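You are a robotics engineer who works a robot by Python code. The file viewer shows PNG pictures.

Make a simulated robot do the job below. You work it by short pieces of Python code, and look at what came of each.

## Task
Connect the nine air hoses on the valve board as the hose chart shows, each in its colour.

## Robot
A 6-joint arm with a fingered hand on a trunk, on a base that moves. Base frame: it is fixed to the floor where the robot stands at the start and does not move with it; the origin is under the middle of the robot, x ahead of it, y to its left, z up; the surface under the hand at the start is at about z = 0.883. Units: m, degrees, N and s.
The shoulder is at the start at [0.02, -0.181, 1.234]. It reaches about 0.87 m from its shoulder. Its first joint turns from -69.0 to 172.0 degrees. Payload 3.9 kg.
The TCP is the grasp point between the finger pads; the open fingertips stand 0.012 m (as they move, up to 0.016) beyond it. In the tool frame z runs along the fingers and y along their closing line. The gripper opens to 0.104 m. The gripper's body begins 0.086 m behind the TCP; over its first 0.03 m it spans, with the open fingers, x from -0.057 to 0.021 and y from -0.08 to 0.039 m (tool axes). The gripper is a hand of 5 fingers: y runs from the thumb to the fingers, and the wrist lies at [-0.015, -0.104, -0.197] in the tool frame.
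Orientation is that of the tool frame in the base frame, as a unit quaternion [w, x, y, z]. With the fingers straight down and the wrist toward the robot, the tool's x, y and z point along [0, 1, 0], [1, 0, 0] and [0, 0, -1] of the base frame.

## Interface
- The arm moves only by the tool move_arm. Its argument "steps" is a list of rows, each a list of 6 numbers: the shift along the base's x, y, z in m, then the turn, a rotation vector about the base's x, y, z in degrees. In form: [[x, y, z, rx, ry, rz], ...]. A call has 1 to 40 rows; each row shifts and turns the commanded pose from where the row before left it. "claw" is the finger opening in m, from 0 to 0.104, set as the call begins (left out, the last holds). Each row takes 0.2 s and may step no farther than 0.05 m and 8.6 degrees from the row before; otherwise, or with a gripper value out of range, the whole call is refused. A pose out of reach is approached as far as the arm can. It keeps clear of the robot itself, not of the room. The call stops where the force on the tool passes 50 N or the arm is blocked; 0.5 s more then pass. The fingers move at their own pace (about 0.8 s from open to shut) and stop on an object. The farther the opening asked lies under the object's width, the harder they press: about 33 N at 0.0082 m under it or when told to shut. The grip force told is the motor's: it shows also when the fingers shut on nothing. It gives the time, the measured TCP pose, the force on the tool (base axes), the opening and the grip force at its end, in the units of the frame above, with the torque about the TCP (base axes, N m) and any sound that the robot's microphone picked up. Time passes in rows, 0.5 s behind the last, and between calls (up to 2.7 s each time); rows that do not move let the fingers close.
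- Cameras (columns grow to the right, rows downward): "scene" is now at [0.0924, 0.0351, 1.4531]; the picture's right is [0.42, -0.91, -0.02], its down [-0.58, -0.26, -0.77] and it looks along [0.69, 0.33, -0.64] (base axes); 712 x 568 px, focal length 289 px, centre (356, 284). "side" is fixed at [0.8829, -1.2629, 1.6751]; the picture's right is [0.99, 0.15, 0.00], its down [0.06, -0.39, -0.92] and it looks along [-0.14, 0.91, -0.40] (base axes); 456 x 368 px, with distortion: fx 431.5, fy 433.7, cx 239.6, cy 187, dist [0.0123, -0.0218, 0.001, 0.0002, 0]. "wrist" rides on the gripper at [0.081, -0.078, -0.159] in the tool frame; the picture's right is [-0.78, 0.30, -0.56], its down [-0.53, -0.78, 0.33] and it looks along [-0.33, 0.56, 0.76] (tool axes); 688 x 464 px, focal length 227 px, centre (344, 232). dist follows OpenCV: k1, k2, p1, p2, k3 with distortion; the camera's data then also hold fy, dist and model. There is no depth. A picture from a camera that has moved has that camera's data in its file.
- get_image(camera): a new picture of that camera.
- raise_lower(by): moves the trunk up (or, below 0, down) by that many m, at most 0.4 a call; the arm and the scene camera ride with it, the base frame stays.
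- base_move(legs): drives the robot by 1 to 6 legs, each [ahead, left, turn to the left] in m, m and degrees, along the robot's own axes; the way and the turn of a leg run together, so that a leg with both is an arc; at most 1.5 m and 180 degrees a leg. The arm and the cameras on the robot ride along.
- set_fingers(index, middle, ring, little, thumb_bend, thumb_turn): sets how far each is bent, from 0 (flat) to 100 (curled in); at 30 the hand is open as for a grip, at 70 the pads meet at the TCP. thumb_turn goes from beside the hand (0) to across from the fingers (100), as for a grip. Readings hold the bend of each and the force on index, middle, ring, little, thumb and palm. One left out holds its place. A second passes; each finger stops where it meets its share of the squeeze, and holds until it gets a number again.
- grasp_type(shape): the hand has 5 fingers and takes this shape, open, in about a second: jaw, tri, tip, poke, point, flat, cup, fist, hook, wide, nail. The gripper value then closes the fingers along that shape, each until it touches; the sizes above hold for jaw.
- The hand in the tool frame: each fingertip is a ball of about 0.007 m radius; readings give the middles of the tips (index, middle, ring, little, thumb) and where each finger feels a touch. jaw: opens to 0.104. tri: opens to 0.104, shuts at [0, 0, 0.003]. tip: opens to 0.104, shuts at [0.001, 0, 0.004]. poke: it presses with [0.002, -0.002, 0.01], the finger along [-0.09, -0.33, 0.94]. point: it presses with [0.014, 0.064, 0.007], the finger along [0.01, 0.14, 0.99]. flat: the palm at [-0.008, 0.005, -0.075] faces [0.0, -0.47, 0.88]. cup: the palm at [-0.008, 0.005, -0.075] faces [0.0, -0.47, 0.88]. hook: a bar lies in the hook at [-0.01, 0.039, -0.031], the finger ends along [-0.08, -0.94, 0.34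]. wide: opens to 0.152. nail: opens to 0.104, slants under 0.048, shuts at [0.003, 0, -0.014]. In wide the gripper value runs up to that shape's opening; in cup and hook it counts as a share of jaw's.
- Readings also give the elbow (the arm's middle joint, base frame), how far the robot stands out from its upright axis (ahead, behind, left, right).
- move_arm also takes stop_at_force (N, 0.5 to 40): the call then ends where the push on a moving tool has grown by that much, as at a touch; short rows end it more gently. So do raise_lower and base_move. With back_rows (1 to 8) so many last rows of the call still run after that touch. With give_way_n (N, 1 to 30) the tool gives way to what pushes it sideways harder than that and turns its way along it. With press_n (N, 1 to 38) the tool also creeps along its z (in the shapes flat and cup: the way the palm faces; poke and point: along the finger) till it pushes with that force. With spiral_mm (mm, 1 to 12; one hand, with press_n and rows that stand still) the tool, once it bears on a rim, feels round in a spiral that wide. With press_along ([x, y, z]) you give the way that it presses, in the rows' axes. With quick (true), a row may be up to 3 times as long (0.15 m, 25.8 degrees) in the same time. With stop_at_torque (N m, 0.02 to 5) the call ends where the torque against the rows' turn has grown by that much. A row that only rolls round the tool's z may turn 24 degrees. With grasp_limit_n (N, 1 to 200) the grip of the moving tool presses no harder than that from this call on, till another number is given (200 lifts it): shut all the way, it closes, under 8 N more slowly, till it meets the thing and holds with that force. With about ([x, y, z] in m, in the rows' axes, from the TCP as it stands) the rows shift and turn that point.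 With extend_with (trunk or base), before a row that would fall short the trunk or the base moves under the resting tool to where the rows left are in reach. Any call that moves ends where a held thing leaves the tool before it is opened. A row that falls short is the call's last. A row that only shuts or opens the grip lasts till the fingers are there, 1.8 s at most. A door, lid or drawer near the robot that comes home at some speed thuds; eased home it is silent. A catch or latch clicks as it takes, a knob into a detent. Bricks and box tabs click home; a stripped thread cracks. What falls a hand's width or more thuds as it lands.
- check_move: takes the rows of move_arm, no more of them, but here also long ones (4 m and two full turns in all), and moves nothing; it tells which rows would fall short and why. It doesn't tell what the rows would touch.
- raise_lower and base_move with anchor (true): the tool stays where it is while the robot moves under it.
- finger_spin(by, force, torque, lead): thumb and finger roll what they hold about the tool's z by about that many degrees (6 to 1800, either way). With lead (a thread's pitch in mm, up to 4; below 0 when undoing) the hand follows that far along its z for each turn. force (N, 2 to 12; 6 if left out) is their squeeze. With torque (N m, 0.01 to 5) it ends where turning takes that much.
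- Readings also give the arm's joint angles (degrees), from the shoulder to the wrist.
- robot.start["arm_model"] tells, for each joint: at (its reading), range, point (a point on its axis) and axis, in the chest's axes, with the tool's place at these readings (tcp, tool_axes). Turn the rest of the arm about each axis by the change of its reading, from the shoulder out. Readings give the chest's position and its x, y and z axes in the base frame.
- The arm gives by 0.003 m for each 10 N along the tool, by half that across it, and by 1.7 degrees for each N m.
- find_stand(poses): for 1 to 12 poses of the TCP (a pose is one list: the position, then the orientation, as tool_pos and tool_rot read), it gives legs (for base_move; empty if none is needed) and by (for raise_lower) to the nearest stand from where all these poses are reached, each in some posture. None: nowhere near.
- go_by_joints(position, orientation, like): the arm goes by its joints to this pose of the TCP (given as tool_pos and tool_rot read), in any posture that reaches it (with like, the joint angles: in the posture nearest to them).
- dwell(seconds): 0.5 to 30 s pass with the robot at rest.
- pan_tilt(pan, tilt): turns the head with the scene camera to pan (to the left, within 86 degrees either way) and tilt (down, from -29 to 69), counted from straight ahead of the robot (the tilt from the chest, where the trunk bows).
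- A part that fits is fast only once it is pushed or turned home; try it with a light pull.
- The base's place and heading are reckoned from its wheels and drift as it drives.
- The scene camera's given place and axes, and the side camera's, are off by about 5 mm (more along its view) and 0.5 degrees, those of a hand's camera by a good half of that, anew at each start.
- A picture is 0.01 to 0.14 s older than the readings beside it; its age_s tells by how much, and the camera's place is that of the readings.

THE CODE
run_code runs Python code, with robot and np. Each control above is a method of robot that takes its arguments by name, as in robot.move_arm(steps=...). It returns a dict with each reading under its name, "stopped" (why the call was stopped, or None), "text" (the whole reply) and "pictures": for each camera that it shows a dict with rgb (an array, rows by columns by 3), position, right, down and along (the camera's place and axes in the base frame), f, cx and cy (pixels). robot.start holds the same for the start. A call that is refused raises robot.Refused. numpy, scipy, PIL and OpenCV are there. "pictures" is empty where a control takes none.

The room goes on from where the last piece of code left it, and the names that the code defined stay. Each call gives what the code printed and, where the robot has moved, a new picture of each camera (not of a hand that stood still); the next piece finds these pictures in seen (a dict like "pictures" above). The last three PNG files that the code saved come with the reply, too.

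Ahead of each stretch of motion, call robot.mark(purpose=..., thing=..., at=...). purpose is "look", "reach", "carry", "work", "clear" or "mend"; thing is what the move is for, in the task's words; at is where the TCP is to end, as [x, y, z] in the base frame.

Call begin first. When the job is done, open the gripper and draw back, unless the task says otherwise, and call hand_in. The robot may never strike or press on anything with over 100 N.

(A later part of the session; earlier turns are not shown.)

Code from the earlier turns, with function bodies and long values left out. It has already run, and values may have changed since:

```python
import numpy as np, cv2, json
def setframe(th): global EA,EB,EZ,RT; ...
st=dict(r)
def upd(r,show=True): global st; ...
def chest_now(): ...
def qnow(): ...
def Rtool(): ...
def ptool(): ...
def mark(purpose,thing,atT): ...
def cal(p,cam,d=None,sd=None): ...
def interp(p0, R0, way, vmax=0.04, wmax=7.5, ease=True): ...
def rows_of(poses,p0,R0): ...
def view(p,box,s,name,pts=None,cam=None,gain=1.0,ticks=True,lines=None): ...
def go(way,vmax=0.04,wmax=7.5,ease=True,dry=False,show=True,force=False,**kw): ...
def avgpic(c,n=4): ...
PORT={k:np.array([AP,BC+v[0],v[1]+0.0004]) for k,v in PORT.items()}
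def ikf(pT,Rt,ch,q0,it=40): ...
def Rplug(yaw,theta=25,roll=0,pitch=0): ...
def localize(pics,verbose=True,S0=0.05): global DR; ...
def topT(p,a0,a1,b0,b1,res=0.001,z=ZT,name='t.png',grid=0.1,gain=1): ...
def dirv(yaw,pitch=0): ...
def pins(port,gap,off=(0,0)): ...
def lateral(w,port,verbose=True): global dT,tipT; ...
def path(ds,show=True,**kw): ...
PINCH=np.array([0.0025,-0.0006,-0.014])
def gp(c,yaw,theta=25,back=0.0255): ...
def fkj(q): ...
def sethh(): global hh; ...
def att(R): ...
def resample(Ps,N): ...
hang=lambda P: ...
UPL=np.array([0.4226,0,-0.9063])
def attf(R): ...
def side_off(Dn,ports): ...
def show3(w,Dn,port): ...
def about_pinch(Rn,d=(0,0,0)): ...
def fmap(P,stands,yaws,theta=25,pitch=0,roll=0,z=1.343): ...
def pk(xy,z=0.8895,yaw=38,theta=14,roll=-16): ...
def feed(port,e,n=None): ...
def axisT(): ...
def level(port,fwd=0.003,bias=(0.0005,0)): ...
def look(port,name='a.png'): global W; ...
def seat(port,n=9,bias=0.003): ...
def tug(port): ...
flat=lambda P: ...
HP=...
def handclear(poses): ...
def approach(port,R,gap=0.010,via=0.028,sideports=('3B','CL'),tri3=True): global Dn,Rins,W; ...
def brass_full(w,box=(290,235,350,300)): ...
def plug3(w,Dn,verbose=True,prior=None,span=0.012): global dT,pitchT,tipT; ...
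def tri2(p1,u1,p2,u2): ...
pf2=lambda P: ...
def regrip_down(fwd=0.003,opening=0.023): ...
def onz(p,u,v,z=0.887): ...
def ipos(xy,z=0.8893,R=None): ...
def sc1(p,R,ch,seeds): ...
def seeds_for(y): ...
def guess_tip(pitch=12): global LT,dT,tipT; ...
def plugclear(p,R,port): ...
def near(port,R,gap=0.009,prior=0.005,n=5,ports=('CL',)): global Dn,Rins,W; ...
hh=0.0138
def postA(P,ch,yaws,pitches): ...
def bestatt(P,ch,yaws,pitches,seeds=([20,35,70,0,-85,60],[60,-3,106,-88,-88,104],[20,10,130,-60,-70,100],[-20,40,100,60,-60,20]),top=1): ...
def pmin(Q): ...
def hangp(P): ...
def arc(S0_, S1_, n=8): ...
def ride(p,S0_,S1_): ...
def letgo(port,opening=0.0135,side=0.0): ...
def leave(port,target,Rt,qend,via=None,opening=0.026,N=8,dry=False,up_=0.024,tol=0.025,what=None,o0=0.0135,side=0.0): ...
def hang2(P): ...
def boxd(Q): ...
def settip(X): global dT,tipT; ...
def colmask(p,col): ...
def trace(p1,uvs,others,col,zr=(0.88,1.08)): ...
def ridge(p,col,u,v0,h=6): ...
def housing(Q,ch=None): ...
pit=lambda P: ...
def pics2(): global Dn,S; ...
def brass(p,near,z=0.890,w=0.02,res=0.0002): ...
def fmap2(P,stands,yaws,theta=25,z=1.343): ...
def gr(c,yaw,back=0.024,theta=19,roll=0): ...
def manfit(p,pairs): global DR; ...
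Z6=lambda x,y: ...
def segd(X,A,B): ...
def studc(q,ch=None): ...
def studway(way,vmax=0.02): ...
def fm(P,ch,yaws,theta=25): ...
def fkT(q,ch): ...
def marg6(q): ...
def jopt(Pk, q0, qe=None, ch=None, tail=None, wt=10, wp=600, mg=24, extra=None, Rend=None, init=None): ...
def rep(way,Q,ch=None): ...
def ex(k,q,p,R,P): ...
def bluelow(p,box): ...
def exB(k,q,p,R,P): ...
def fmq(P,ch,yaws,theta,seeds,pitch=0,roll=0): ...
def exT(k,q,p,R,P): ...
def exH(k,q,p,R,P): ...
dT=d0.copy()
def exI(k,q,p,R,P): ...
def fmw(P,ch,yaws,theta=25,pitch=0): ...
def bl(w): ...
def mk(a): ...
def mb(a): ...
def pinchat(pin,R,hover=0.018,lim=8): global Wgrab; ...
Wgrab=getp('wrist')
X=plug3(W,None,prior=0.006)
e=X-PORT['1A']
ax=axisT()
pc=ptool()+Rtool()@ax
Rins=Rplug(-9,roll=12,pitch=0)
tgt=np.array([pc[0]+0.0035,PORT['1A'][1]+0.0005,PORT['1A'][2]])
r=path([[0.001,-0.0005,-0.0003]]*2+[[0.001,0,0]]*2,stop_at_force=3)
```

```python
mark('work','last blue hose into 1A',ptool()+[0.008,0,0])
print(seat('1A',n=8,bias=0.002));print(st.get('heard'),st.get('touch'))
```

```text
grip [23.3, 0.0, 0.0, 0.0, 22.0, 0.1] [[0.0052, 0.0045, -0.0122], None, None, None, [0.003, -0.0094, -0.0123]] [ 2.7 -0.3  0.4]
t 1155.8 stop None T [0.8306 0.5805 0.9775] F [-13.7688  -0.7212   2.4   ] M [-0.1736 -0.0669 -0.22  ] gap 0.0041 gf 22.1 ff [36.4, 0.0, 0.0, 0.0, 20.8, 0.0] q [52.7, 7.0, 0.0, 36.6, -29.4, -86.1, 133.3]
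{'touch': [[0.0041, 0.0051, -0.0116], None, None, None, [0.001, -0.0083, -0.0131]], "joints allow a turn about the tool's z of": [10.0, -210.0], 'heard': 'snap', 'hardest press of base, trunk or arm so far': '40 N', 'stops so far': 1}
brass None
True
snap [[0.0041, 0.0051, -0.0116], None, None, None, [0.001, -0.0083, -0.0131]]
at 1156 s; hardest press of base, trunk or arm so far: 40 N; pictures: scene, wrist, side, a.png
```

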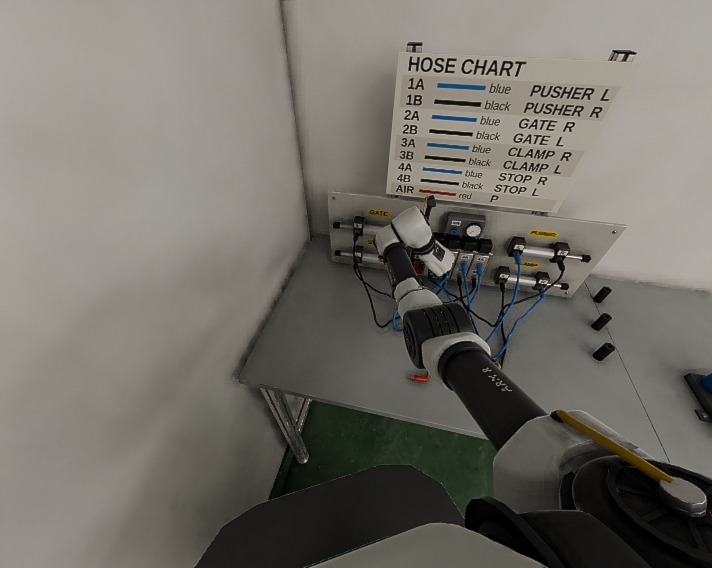

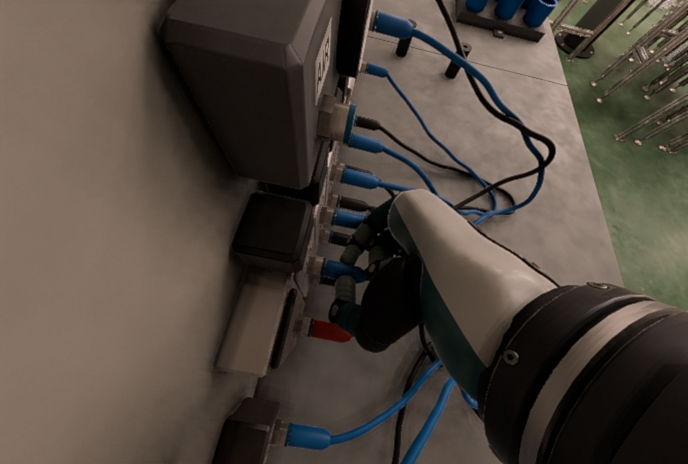

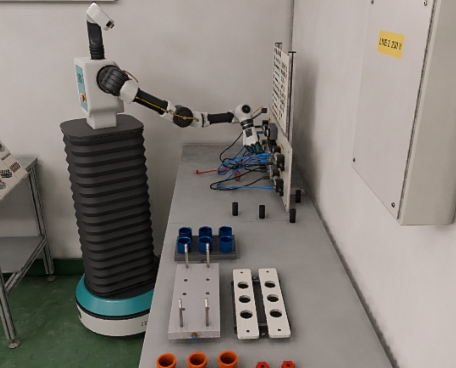

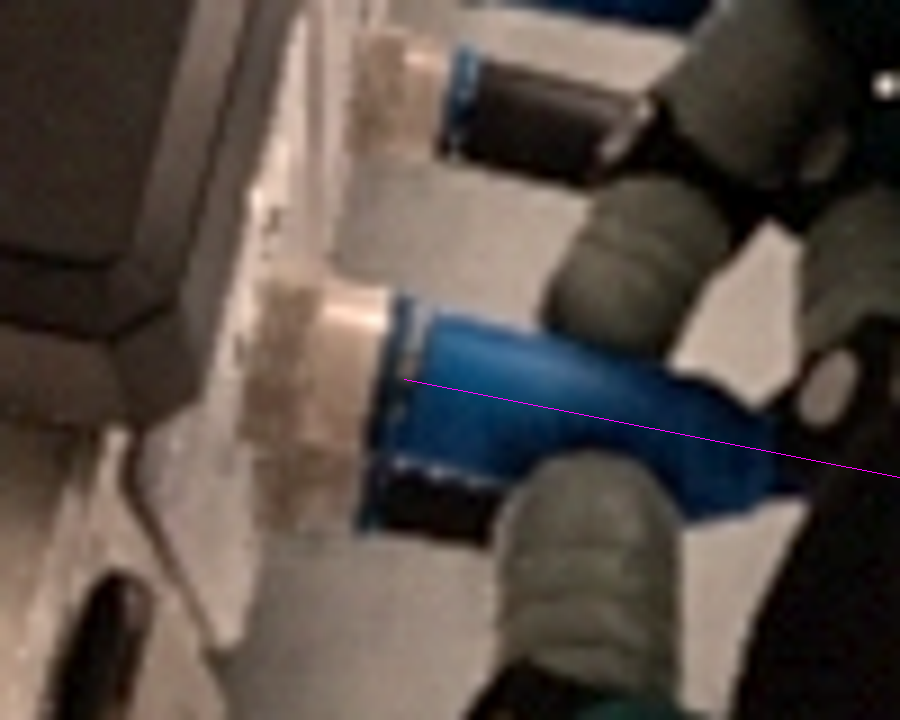

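```python
F=np.array(st['wrist_force'])@RT;d=np.array([-(max(-F[0],0)*0.00055+0.0045),F[1]*0.0005,F[2]*0.0004])
mark('work','light pull on the hose at 1A',ptool()+[-0.003,0,0])
r=path([d/3]*3+[[0,0,0]]*2);print('pull',(np.array(r['mean force'])@RT).round(1));look('1A')
S=cal(avgpic('scene',3),'scene');view(S,(370,280,530,420),8,'b.png',gain=1.4)
```

```text
t 1156.8 stop None T [0.8294 0.582  0.9756] F [ 9.7839 -3.2751 -2.7   ] M [-0.0484  0.1271  0.09  ] gap 0.0034 gf 22.2 ff [26.4, 0.0, 0.0, 0.1, 18.8, 0.0] q [49.8, 6.8, 0.0, 43.0, -28.9, -88.9, 131.7]
{'mean force': [9.28, -0.9, -1.65], 'touch': [[0.0042, 0.0046, -0.0119], None, None, None, [0.0028, -0.008, -0.0133]], "joints allow a turn about the tool's z of": [30.0, -230.0], 'hardest press of base, trunk or arm so far': '40 N', 'stops so far': 1}
pull [ 8.7 -3.3 -1.6]
brass None
at 1157 s; hardest press of base, trunk or arm so far: 40 N; pictures: scene, wrist, side, a.png, b.png
```

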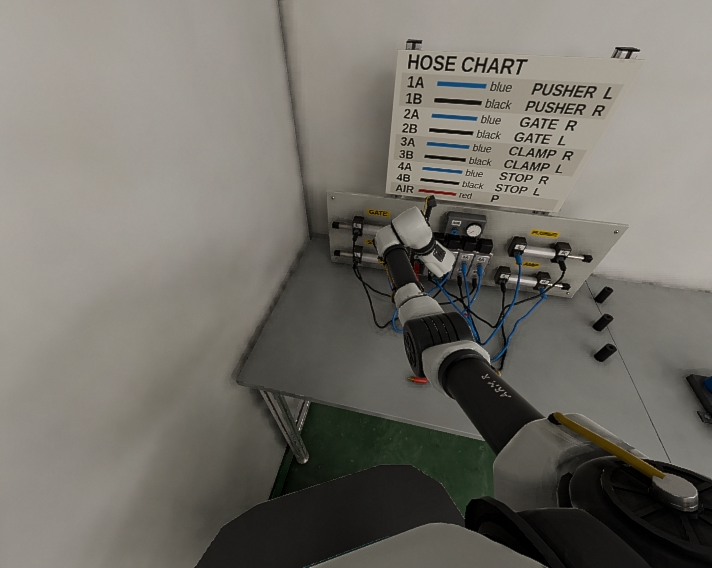

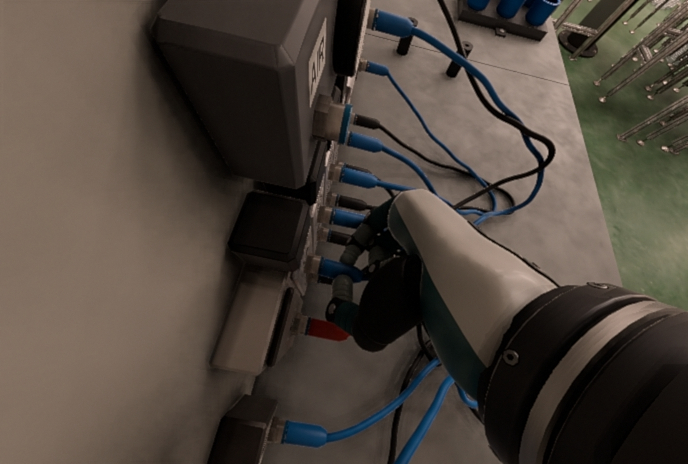

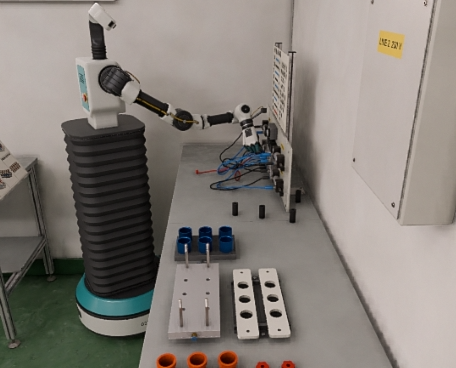

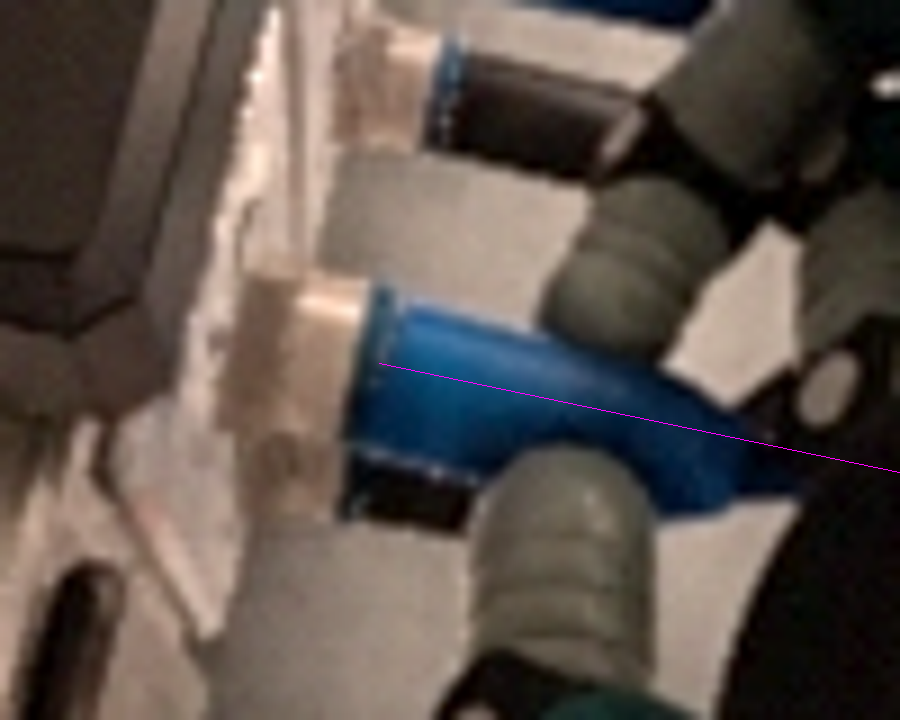

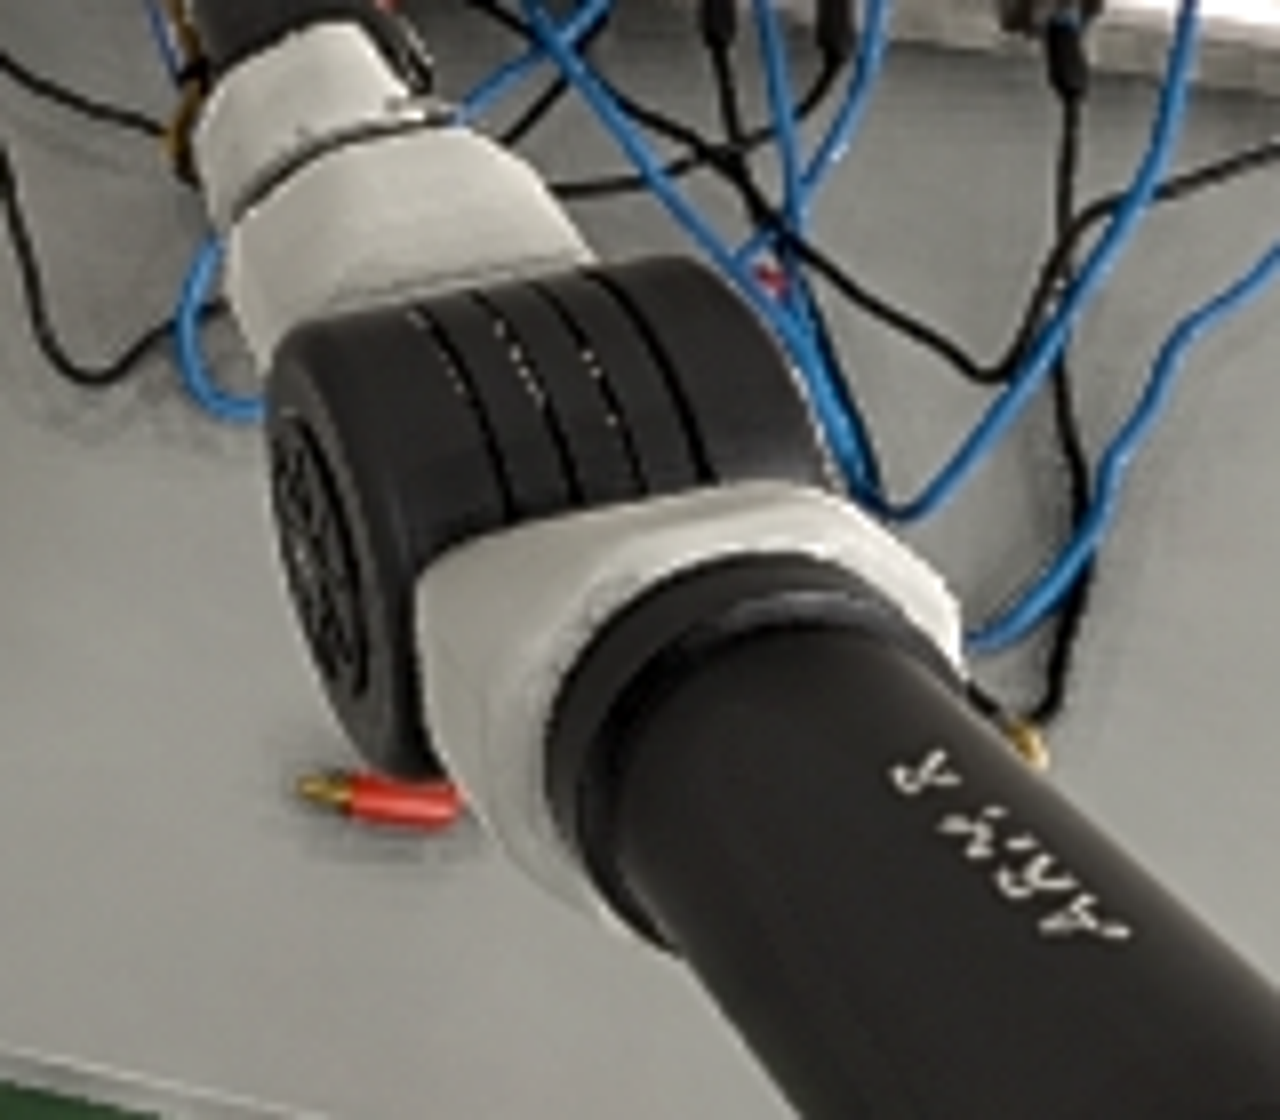

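```python
localize([S],S0=0.008)
print(brass(S,(0.508,0.606),z=0.887))
topT(S,0.46,0.60,0.52,0.66,0.0002,z=0.887,name='a.png',grid=0.02,gain=1.4)
ch=chest_now();pA=ptool();RA=Rtool();p2=pA+[-0.012,0,0]+RA@UPL*0.024;q2=ikf(p2,RA,ch,qnow())[0]
pg,Rg=gp((0.508,0.606),95,back=0.022)
print(fmq(pg,ch,[85,90,95,100,105],25,[[0,40,110,40,-70,50],[10,20,115,20,-85,40]]))
for ro in (0,6,12):
  R=Rplug(0,roll=ro);print(ro,sc1(PORT['AIR']+[-0.0175+0.012,0,0]-R@PINCH,R,ch,[qnow()]),handclear([(PORT['AIR']+[-0.0175,0,0]-R@PINCH,R)])[0])
```

```text
drift [ 7.7 -3.3] -3.05 n 17 rms 0.07 base [ 0.089  0.664 27.647]
(array([0.5087, 0.6034]), np.float64(119.50559351242163), array([0.0078, 0.0117]))
[(21, [-27, 13, 123, 3, -52, 51]), (20, [-28, 17, 123, 8, -51, 47]), (21, [-28, 21, 123, 14, -50, 44]), (21, [-28, 25, 123, 20, -49, 39]), (21, [-27, 28, 122, 27, -48, 35])]
0 (np.float64(20.13231893053488), array([ 53.7855,   9.3039,  50.3076, -37.7793, -94.8677, 112.2299])) hand a<=0.835 (end 0.835) z>=1.095 b<=0.605 | cam a<=0.852
6 (np.float64(18.714067460547568), array([ 53.2654,  10.8106,  53.9118, -31.1346, -96.2859, 112.3369])) hand a<=0.835 (end 0.835) z>=1.092 b<=0.598 | cam a<=0.852
12 (np.float64(17.32720160329957), array([ 52.6744,  12.54  ,  57.2902, -24.2445, -97.6728, 112.9538])) hand a<=0.835 (end 0.835) z>=1.088 b<=0.596 | cam a<=0.852
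at 1157 s; hardest press of base, trunk or arm so far: 40 N; pictures: a.png
```

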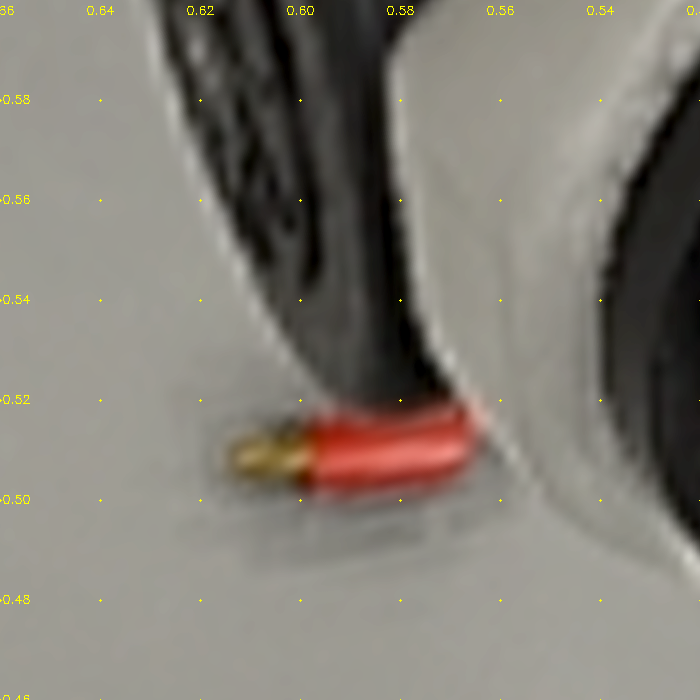

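```python
pg,Rg=gp((0.5085,0.606),93,back=0.022);ph=pg+[0,0,0.045]
qe=ikf(ph,Rg,ch,[-28,20,123,12,-50,45])[0];print(qe)
Pk=[p2+[-0.035,0,0.016],p2+[-0.09,0.002,0.026],np.array([0.665,0.585,1.02]),np.array([0.60,0.586,1.005]),np.array([0.55,0.586,0.975]),ph+[0.008,0,0.022],ph]
way,Q=jopt(Pk,q2,qe,ch,tail=[(dirv(-5,0),1)]+[None]*6,extra=exB,mg=20,Rend=Rg)
way=[fkT(q,ch)[:2] for q in Q];way[-1]=(ph,Rg);rep(way,Q)
way=[(p2,RA,0.02)]+way;print(go(way,dry=True))
```

```text
[-28.425   24.5824 130.6341  12.3935 -56.328   50.9391]
[0.782 0.577 1.015] axis yaw,pitch [5. 1.] z [ 0.42  0.16 -0.89] [ 37.   7.  72. -30. -96. 112.] m 19 body 0.104 stud 0.78 hand a 0.789
[0.728 0.579 1.025] axis yaw,pitch [20. -1.] z [ 0.36  0.22 -0.91] [ 26.   6.  92. -30. -98.  95.] m 17 body 0.069 stud 0.77 hand a 0.741
[0.665 0.585 1.02 ] axis yaw,pitch [36. -1.] z [ 0.3   0.3  -0.91] [ 14.   5. 111. -25. -97.  82.] m 18 body 0.045 stud 0.75 hand a 0.693
[0.6   0.586 1.005] axis yaw,pitch [50. -2.] z [ 0.19  0.34 -0.92] [  2.   5. 125. -18. -95.  71.] m 19 body 0.045 stud 0.74 hand a 0.643
[0.551 0.586 0.974] axis yaw,pitch [64. -4.] z [ 0.08  0.36 -0.93] [ -9.   7. 131. -10. -89.  62.] m 13 body 0.057 stud 0.72 hand a 0.606
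[0.52  0.588 0.94 ] axis yaw,pitch [79. -3.] z [ 0.    0.38 -0.93] [-20.  14. 133.   1. -75.  56.] m 11 body 0.093 stud 0.68 hand a 0.581
[0.51  0.588 0.92 ] axis yaw,pitch [93.  0.] z [-0.02  0.42 -0.91] [-28.  24. 131.  12. -56.  51.] m 13 body 0.136 stud 0.63 hand a 0.573
rows 17 err 0.0 qmin [-28.   5.  44. -30. -98.  51.] qmax [ 50.  25. 133.  12. -56. 131.] qend [-28.  25. 131.  12. -56.  51.] step 10.0 elbow minz 1.011 wrist max a,b 0.741 0.66
    hand a<=0.834 (end 0.573) z>=0.930 b<=0.636 | cam a<=0.855
True
at 1157 s; hardest press of base, trunk or arm so far: 40 N; pictures: scene, wrist, side
```

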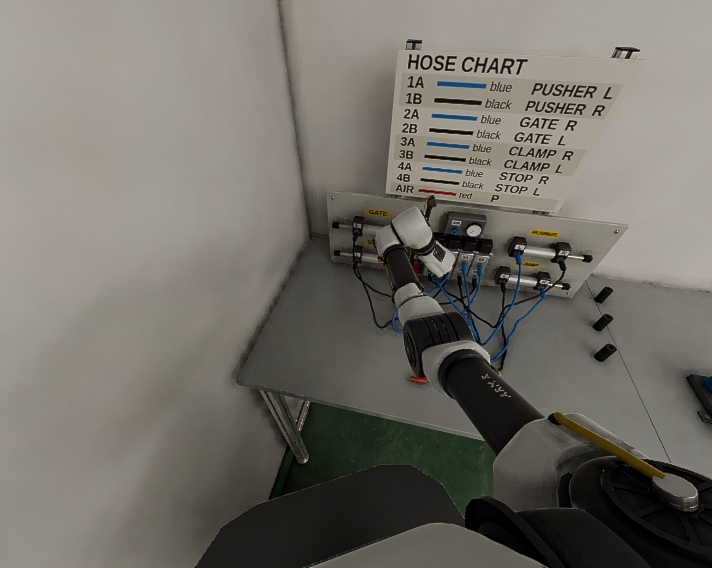

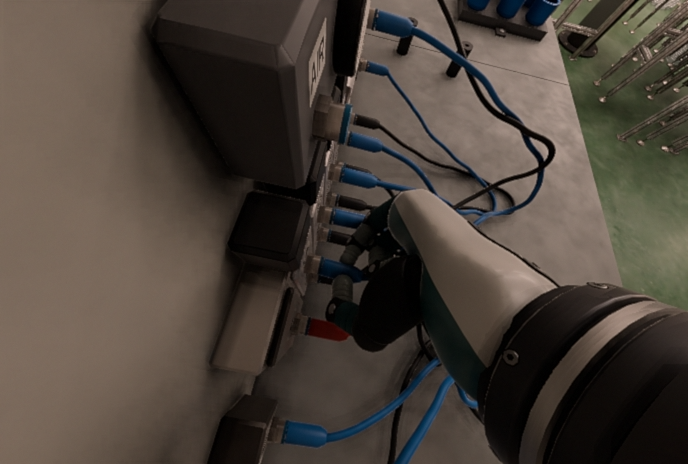

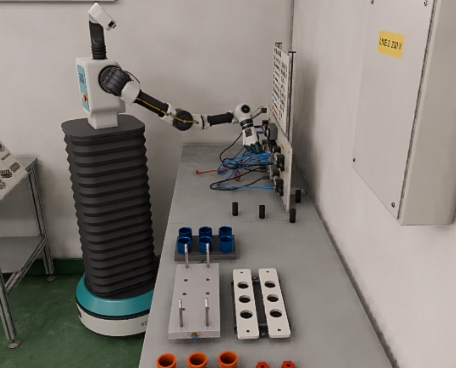

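```python
way,Q=jopt(Pk,q2,qe,ch,tail=[(dirv(-5,0),1)]+[None]*6,extra=exI,mg=20,Rend=Rg)
way=[fkT(q,ch)[:2] for q in Q];way[-1]=(ph,Rg);rep(way,Q)
way=[(p2,RA,0.02)]+way
if go(way,dry=True):
    mark('clear','hose plug at 1A',p2)
    r=path([[0.003,-0.001,0],[0.001,0,0]],claw=0.016,show=False);print('open',r['finger_gap'],r['finger forces'],(np.array(r['wrist_force'])@RT).round(1))
    poses=interp(ptool(),Rtool(),way,vmax=0.04,wmax=8);rows=rows_of(poses,ptool(),Rtool())
    r=upd(robot.move_arm(steps=rows[:3]),False);print(r['stopped'],r['finger forces'])
    if not r['stopped']:
        mark('reach','free plug of the red hose',pg)
        upd(robot.move_arm(steps=rows[3:],claw=0.024,grasp_limit_n=8))
```

```text
[0.782 0.577 1.015] axis yaw,pitch [7. 0.] z [ 0.41  0.21 -0.89] [ 36.   8.  74. -27. -97. 111.] m 18 body 0.107 stud 0.77 hand a 0.789
[0.728 0.579 1.025] axis yaw,pitch [24. -1.] z [ 0.32  0.28 -0.9 ] [ 25.   8.  95. -23. -99.  93.] m 16 body 0.079 stud 0.75 hand a 0.745
[0.665 0.585 1.02 ] axis yaw,pitch [41. -1.] z [ 0.25  0.34 -0.91] [ 13.   9. 113. -18. -97.  79.] m 18 body 0.064 stud 0.73 hand a 0.699
[0.601 0.586 1.005] axis yaw,pitch [56. -3.] z [ 0.14  0.35 -0.92] [  1.   9. 126. -12. -95.  68.] m 18 body 0.065 stud 0.72 hand a 0.648
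[0.551 0.586 0.974] axis yaw,pitch [69. -5.] z [ 0.04  0.35 -0.94] [ -9.  10. 132.  -5. -89.  60.] m 12 body 0.075 stud 0.7 hand a 0.609
[0.52  0.588 0.94 ] axis yaw,pitch [81. -4.] z [-0.02  0.37 -0.93] [-20.  16. 133.   4. -76.  55.] m 11 body 0.104 stud 0.67 hand a 0.583
[0.51  0.588 0.92 ] axis yaw,pitch [93.  0.] z [-0.02  0.42 -0.91] [-28.  24. 131.  12. -56.  51.] m 13 body 0.136 stud 0.63 hand a 0.573
rows 17 err 0.0 qmin [-28.   7.  44. -29. -98.  51.] qmax [ 50.  25. 133.  12. -56. 131.] qend [-28.  25. 131.  12. -56.  51.] step 10.0 elbow minz 1.013 wrist max a,b 0.741 0.66
    hand a<=0.834 (end 0.573) z>=0.930 b<=0.636 | cam a<=0.855
open 0.0173 [5.6, 0.0, 0.0, 0.0, 0.1, 0.0] [-0.4  2.9  1.3]
None [0.1, 0.1, 0.0, 0.1, 0.0, 0.0]
t 1162.7 stop None T [0.5119 0.5854 0.9183] F [-0.2281  0.6841  0.    ] M [0.0026 0.0096 0.02  ] gap 0.0245 gf 0.1 ff [0.0, 0.0, 0.1, 0.0, 0.0, 0.1] q [-28.0, 25.7, 0.0, 129.9, 13.3, -55.7, 51.5]
{"joints allow a turn about the tool's z of": [70.0, -50.0], 'hardest press of base, trunk or arm so far': '40 N', 'stops so far': 1}
at 1163 s; hardest press of base, trunk or arm so far: 40 N; pictures: scene, wrist, side
```

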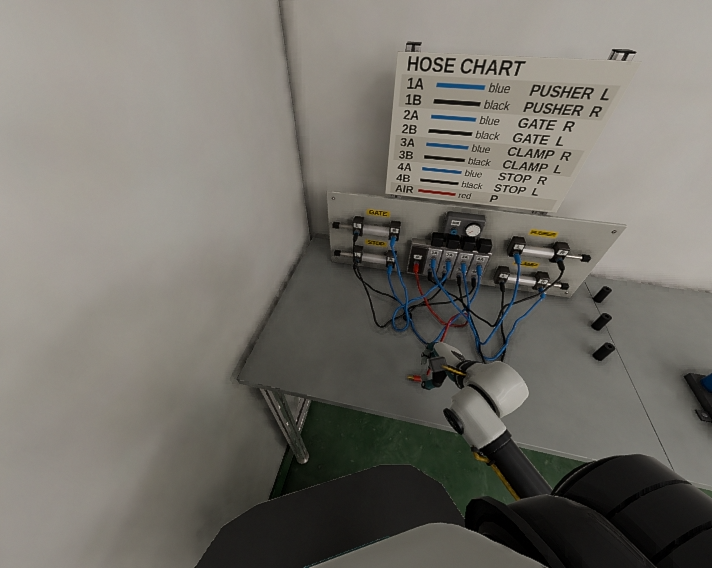

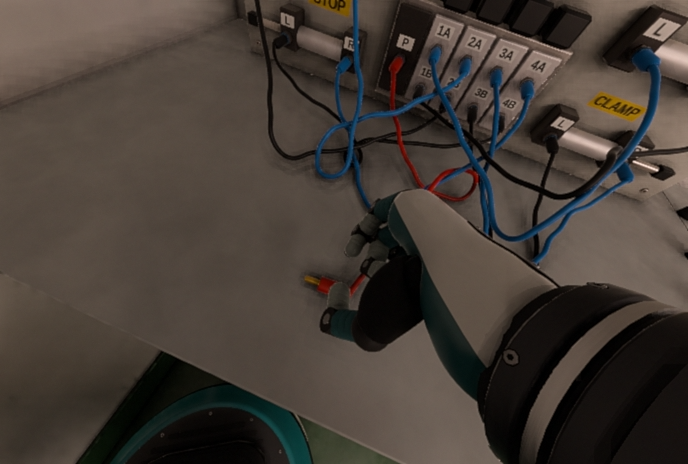

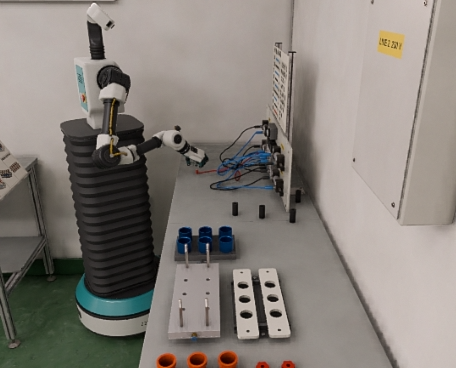

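```python
S=cal(avgpic('scene',4),'scene');W=cal(avgpic('wrist',3),'wrist');localize([S,W],S0=0.008)
print(brass(W,(0.5085,0.606),z=0.887))
view(S,(330,190,600,390),6,'a.png',gain=1.4);view(W,(240,0,688,300),3.5,'b.png',gain=2.0)
topT(W,0.46,0.60,0.52,0.66,0.0002,z=0.887,name='c.png',grid=0.02,gain=1.8);
```

```text
drift [ 7.  -2.6] -3.1 n 19 rms 0.09 base [ 0.089  0.665 27.596]
(array([0.5095, 0.6061]), np.float64(96.92138194046629), array([0.0073, 0.0139]))
at 1163 s; hardest press of base, trunk or arm so far: 40 N; pictures: a.png, b.png, c.png
```

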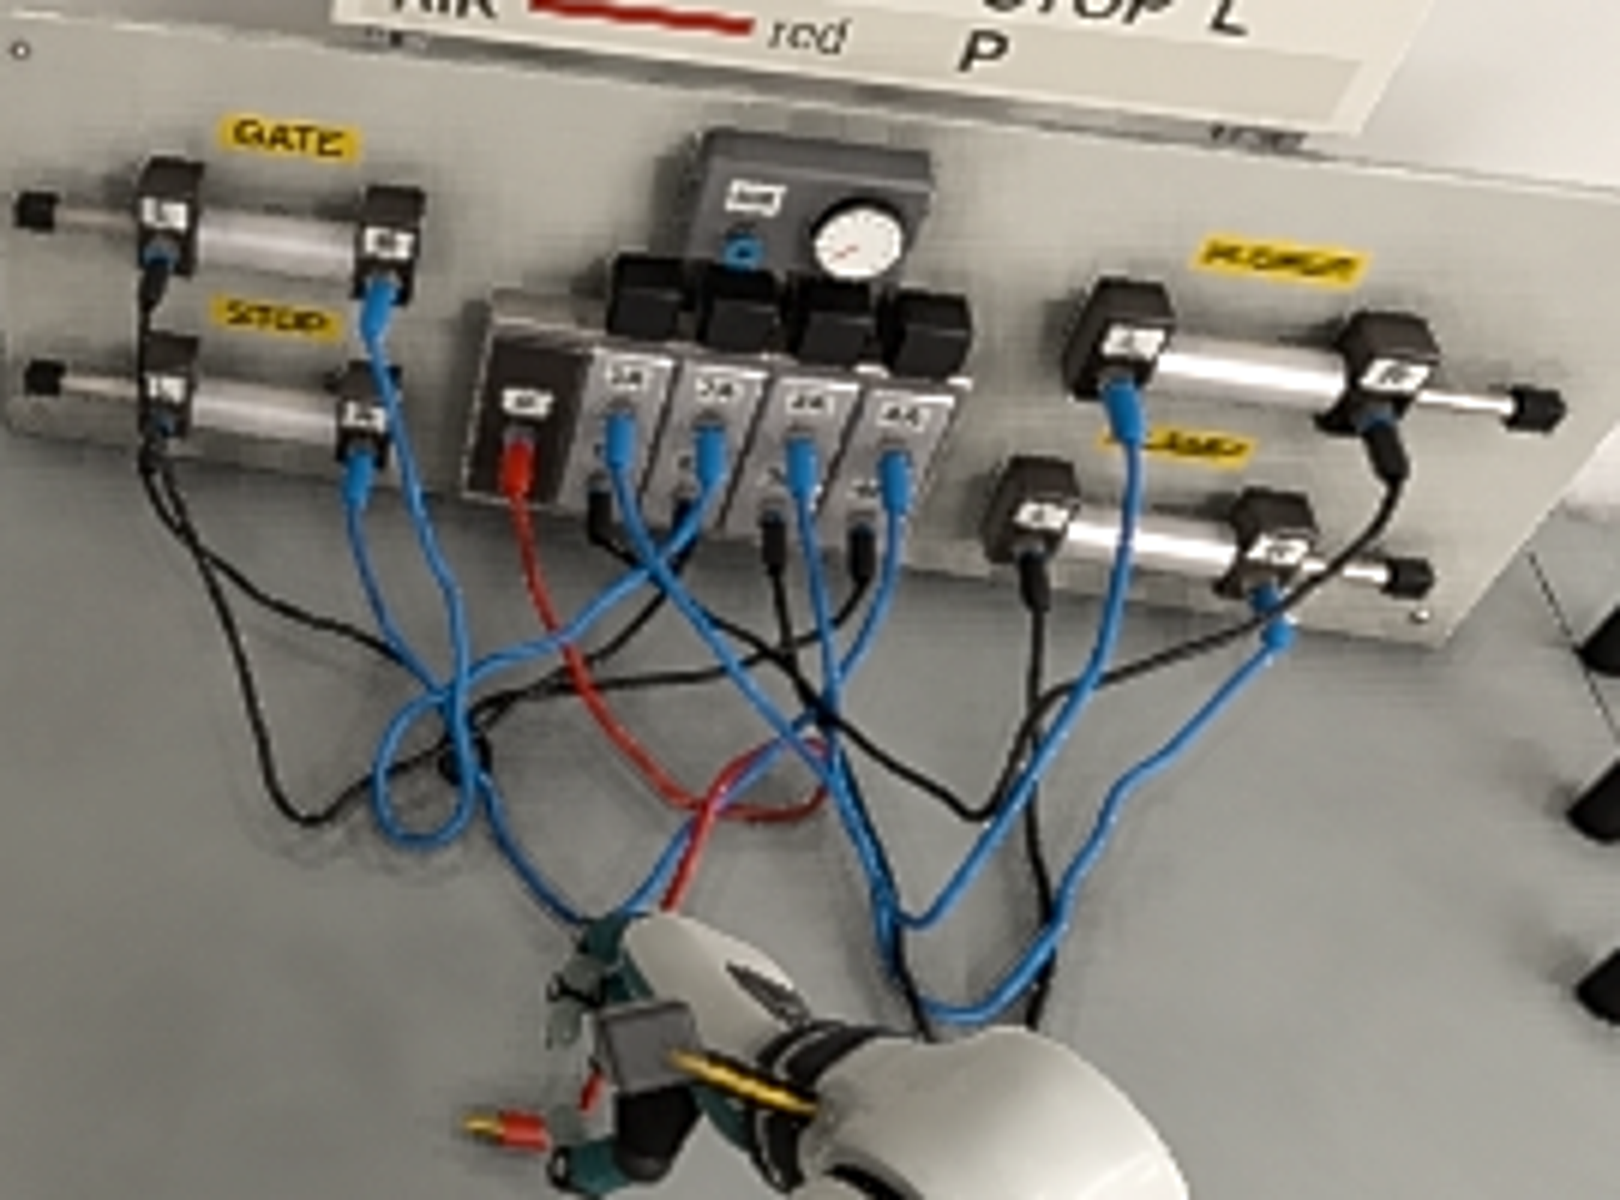

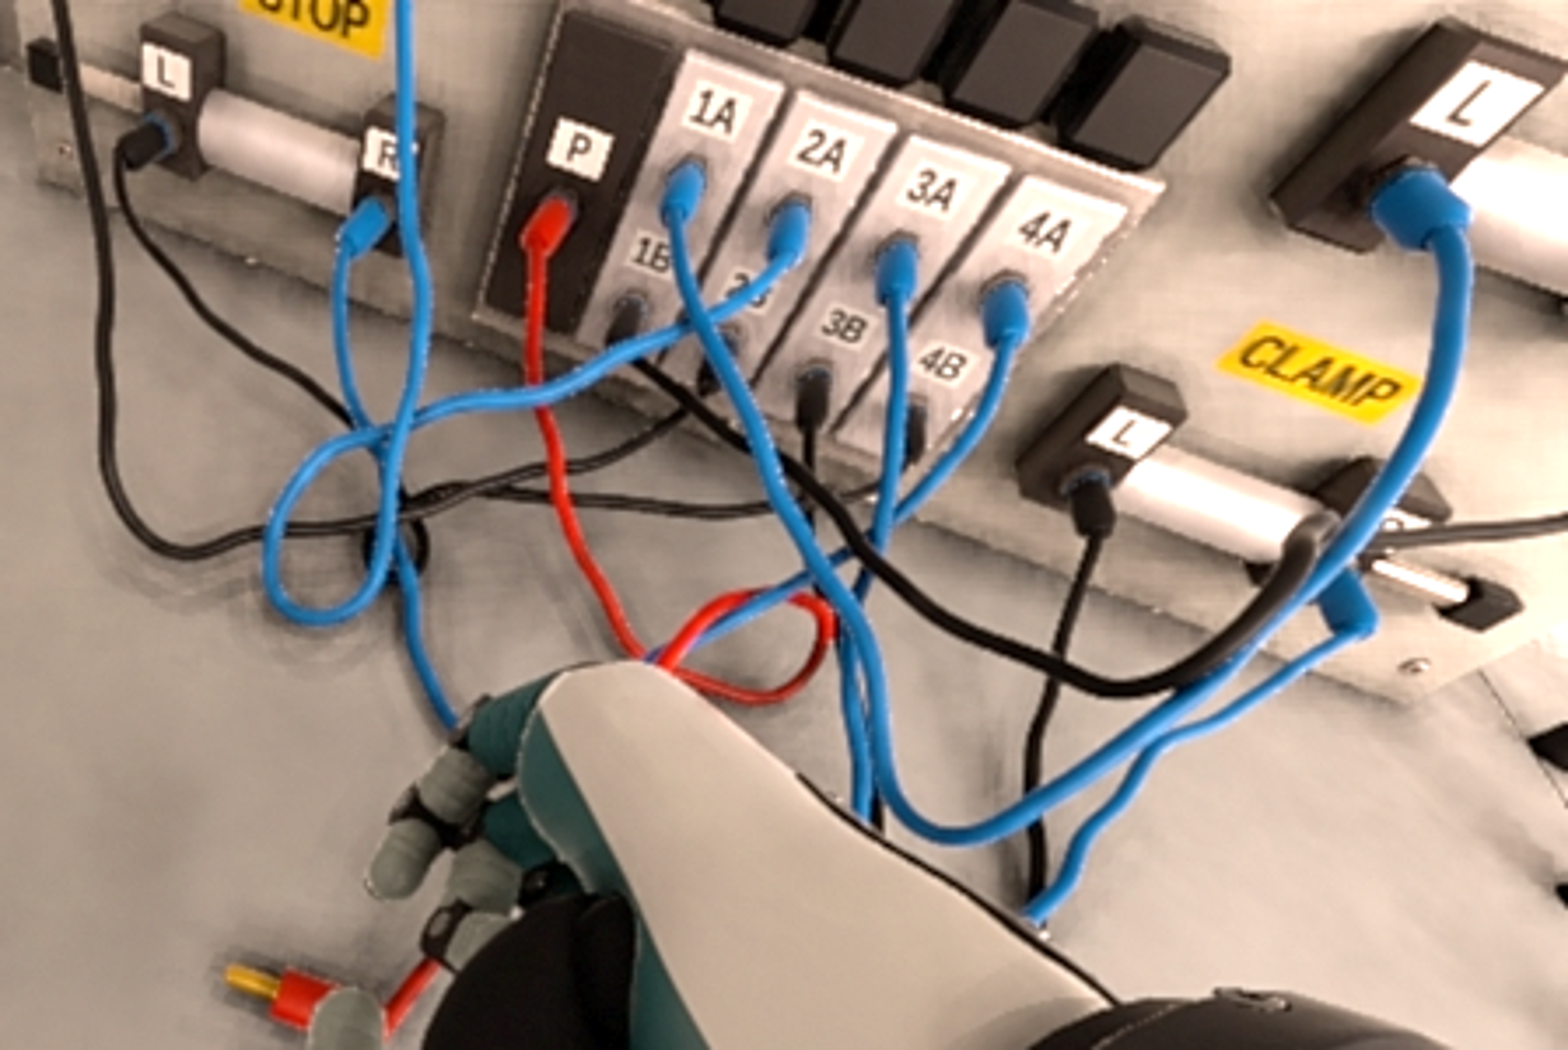

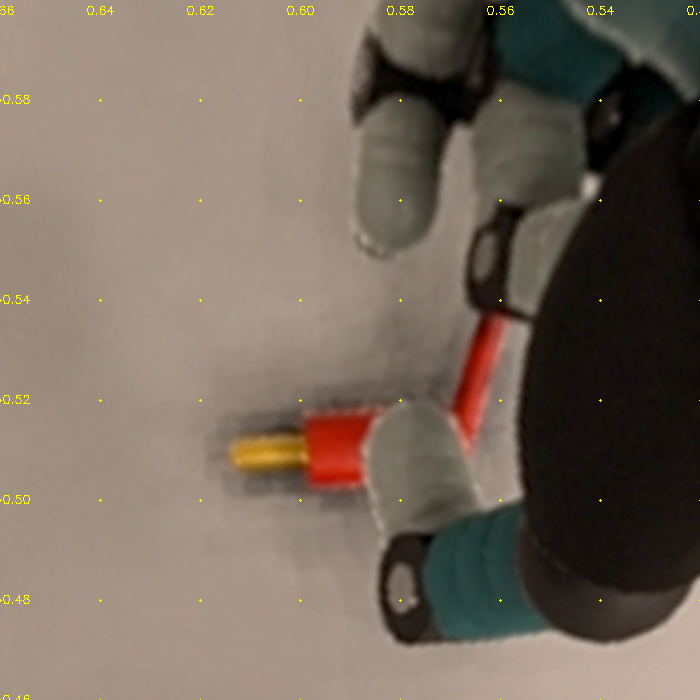

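```python
pin=np.array([0.5095,0.6061])-dirv(93)[:2]*0.022
mark('reach','free plug of the red hose',pg)
r=pinchat(pin,Rplug(93))
```

```text
None 0.0245 [[0.5294 0.5857 0.8897]
 [0.4901 0.5815 0.8912]] [0.0, 0.0, 0.0, 0.1, 0.1, 0.0]
down True [[0.5316 0.5851 0.8875]
 [0.4923 0.5809 0.889 ]] [0.1, 0.6, 0.0, 0.1, 0.1, 0.0]
t 1169.2 stop None T [0.512  0.5881 0.8742] F [-0.4122  0.0091  4.3   ] M [-0.0378 -0.0622 -0.02  ] gap 0.0078 gf 8.4 ff [9.0, 0.0, 0.0, 0.0, 9.1, 0.0] q [-27.0, 19.8, 0.0, 122.3, 12.6, -50.1, 44.8]
{'mean force': [-0.13, 0.71, 3.63], 'touch': [[0.0026, 0.0056, -0.0128], None, None, None, [0.0039, -0.0082, -0.0137]], "joints allow a turn about the tool's z of": [50.0, -160.0], 'hardest press of base, trunk or arm so far': '40 N', 'stops so far': 1}
[[0.5221 0.5854 0.8884]
 [0.4991 0.5836 0.8886]] [[0.5177, 0.5853, 0.8869], None, None, None, [0.5039, 0.5853, 0.8882]]
(array([318.2, 262.8]), np.float64(13.8), array([ 8.8, 18. ]))
at 1169 s; hardest press of base, trunk or arm so far: 40 N; pictures: scene, wrist, side, a.png
```

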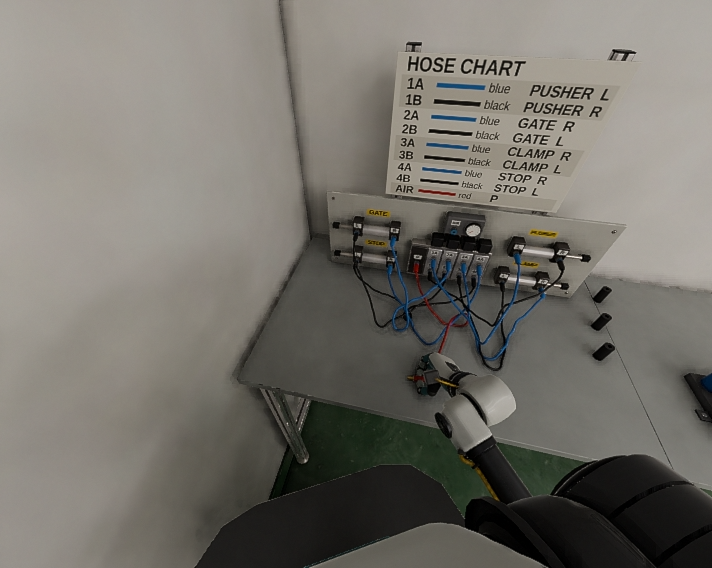

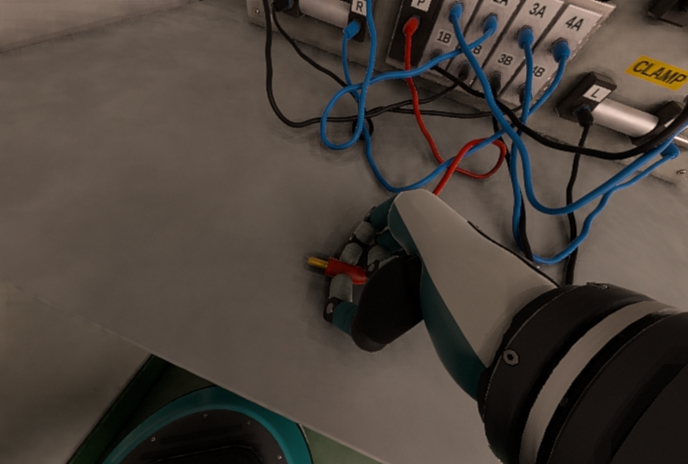

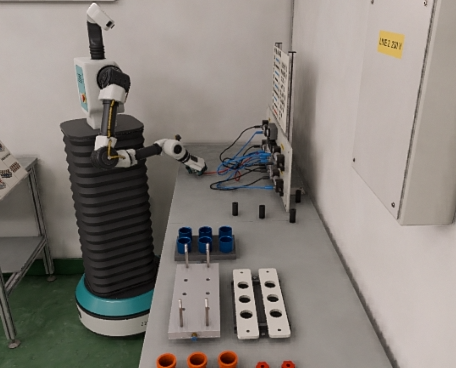

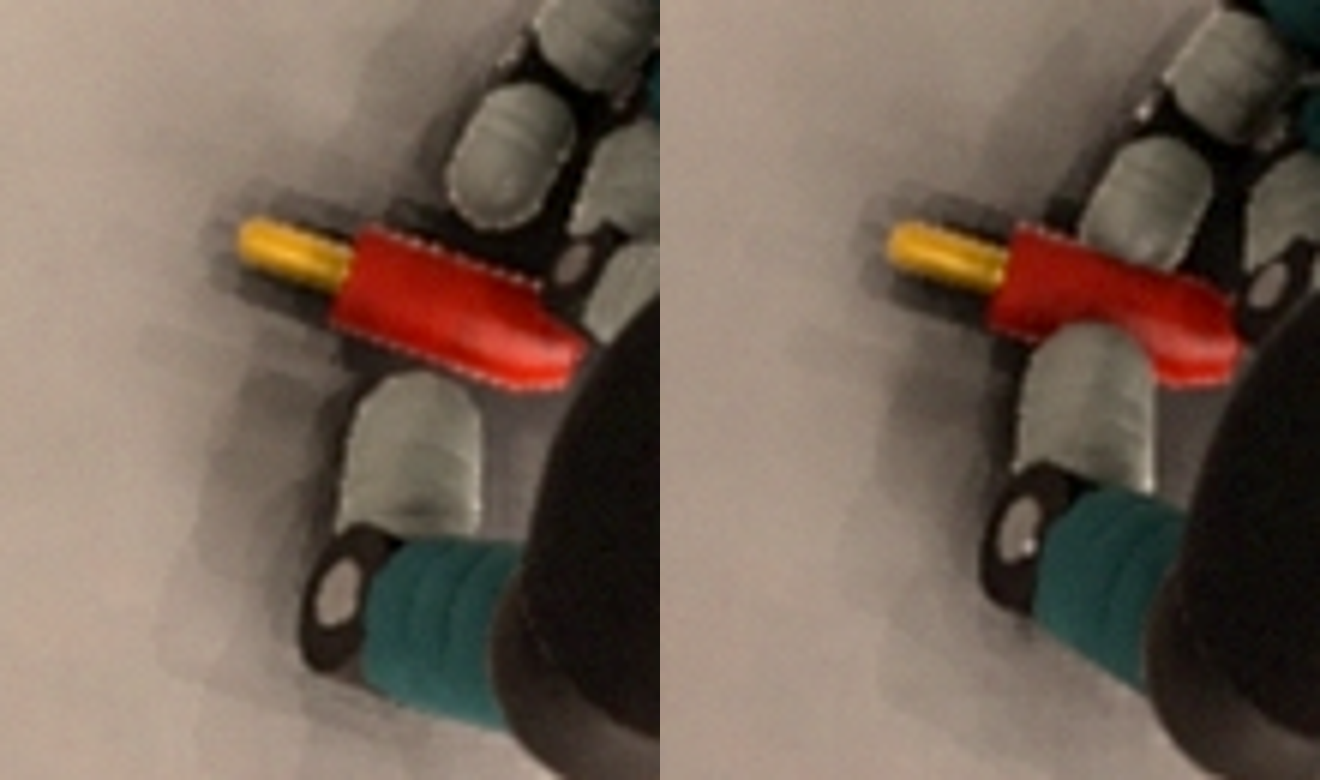

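```python
sethh();lateral(Wgrab,'AIR');v=Rplug(0)@dT;yin=np.degrees(np.arctan2(v[1],v[0]));print('in-hand yaw',yin,'hh',hh)
ch=chest_now();Rins=Rplug(-4,roll=5)
tipT=PINCH+Rplug(0).T@(dirv(4,8)*0.029)
p0=ptool();pe=pins('AIR',0.022);print(pe)
qe=ikf(pe,Rins,ch,[45,10,65,-30,-96,110])[0];print(qe)
Pk=[p0+[0.001,0,0.022],p0+[0.012,-0.002,0.065],p0+[0.045,-0.008,0.115],np.array([0.61,0.57,1.035]),np.array([0.67,0.56,1.065]),pe+[-0.07,0.005,0.002],pe+[-0.028,0.001,0.001],pe]
tail=[(dirv(91,0),3),(dirv(83,0),2),(dirv(68,0),1),(dirv(50,0),1),(dirv(32,0),1),(dirv(15,0),1),(dirv(2,0),2),None]
way,Q=jopt(Pk,qnow(),qe,ch,tail=tail,extra=lambda k,q,p,R,P: np.r_[exI(k,q,p,R,P)*(k>1)],mg=18,Rend=Rins)
rep(way,Q);print(go(way,dry=True))
pf=PORT['AIR']+[-0.014,0,0]-Rins@PINCH;H_=pf+HP@Rins.T;print(handclear([(pf,Rins)])[0]);m=(H_[:,1]<0.535);print('hand a right of the port',H_[m,0].max())
```

```text
tip-port mm [-338.9   67.9 -210.2] yaw,pitch [100.5   0.5] tipT [ 0.0295 -0.0052 -0.0011] [ 8.8 18. ]
in-hand yaw 7.422112596225573 hh 0.013384754581505556
[0.7967 0.5464 1.0813]
[  47.0454    9.1692   64.1734  -33.8197 -103.4191  113.884 ]
[0.515 0.588 0.895] axis yaw,pitch [89. -3.] z [-0.04  0.38 -0.92] [-24.  18. 126.   8. -62.  49.] m 18 body 0.115 stud 0.66 hand a 0.579
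[0.527 0.587 0.937] axis yaw,pitch [80. -5.] z [ 0.01  0.35 -0.94] [-19.  14. 131.   1. -75.  54.] m 13 body 0.094 stud 0.68 hand a 0.589
[0.56  0.58  0.987] axis yaw,pitch [66. -4.] z [ 0.13  0.34 -0.93] [ -9.  10. 132.  -9. -86.  62.] m 12 body 0.073 stud 0.7 hand a 0.613
[0.612 0.57  1.034] axis yaw,pitch [50.  0.] z [ 0.28  0.32 -0.91] [  2.   9. 127. -19. -93.  71.] m 17 body 0.065 stud 0.72 hand a 0.65
[0.671 0.56  1.064] axis yaw,pitch [34.  4.] z [ 0.41  0.25 -0.88] [ 14.   9. 115. -27. -97.  82.] m 18 body 0.065 stud 0.73 hand a 0.692
[0.728 0.551 1.083] axis yaw,pitch [20.  6.] z [ 0.48  0.17 -0.86] [ 26.   9. 100. -33. -98.  93.] m 17 body 0.082 stud 0.75 hand a 0.737
[0.769 0.547 1.082] axis yaw,pitch [7. 4.] z [ 0.48  0.09 -0.87] [  36.    9.   82.  -35. -100.  104.] m 15 body 0.11 stud 0.77 hand a 0.776
[0.797 0.546 1.081] axis yaw,pitch [-4.  0.] z [ 0.43  0.05 -0.9 ] [  47.    9.   64.  -34. -103.  114.] m 12 body 0.142 stud 0.79 hand a 0.804
rows 16 err 0.0 qmin [ -25.    9.   64.  -35. -103.   47.] qmax [ 47.  19. 131.  11. -54. 114.] qend [  47.    9.   64.  -34. -103.  114.] step 11.0 elbow minz 1.014 wrist max a,b 0.706 0.642
    hand a<=0.804 (end 0.804) z>=0.893 b<=0.606 | cam a<=0.823
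True
hand a<=0.840 (end 0.840) z>=1.092 b<=0.605 | cam a<=0.860
hand a right of the port 0.8379040182170057
at 1169 s; hardest press of base, trunk or arm so far: 40 N; pictures: scene, wrist, side
```

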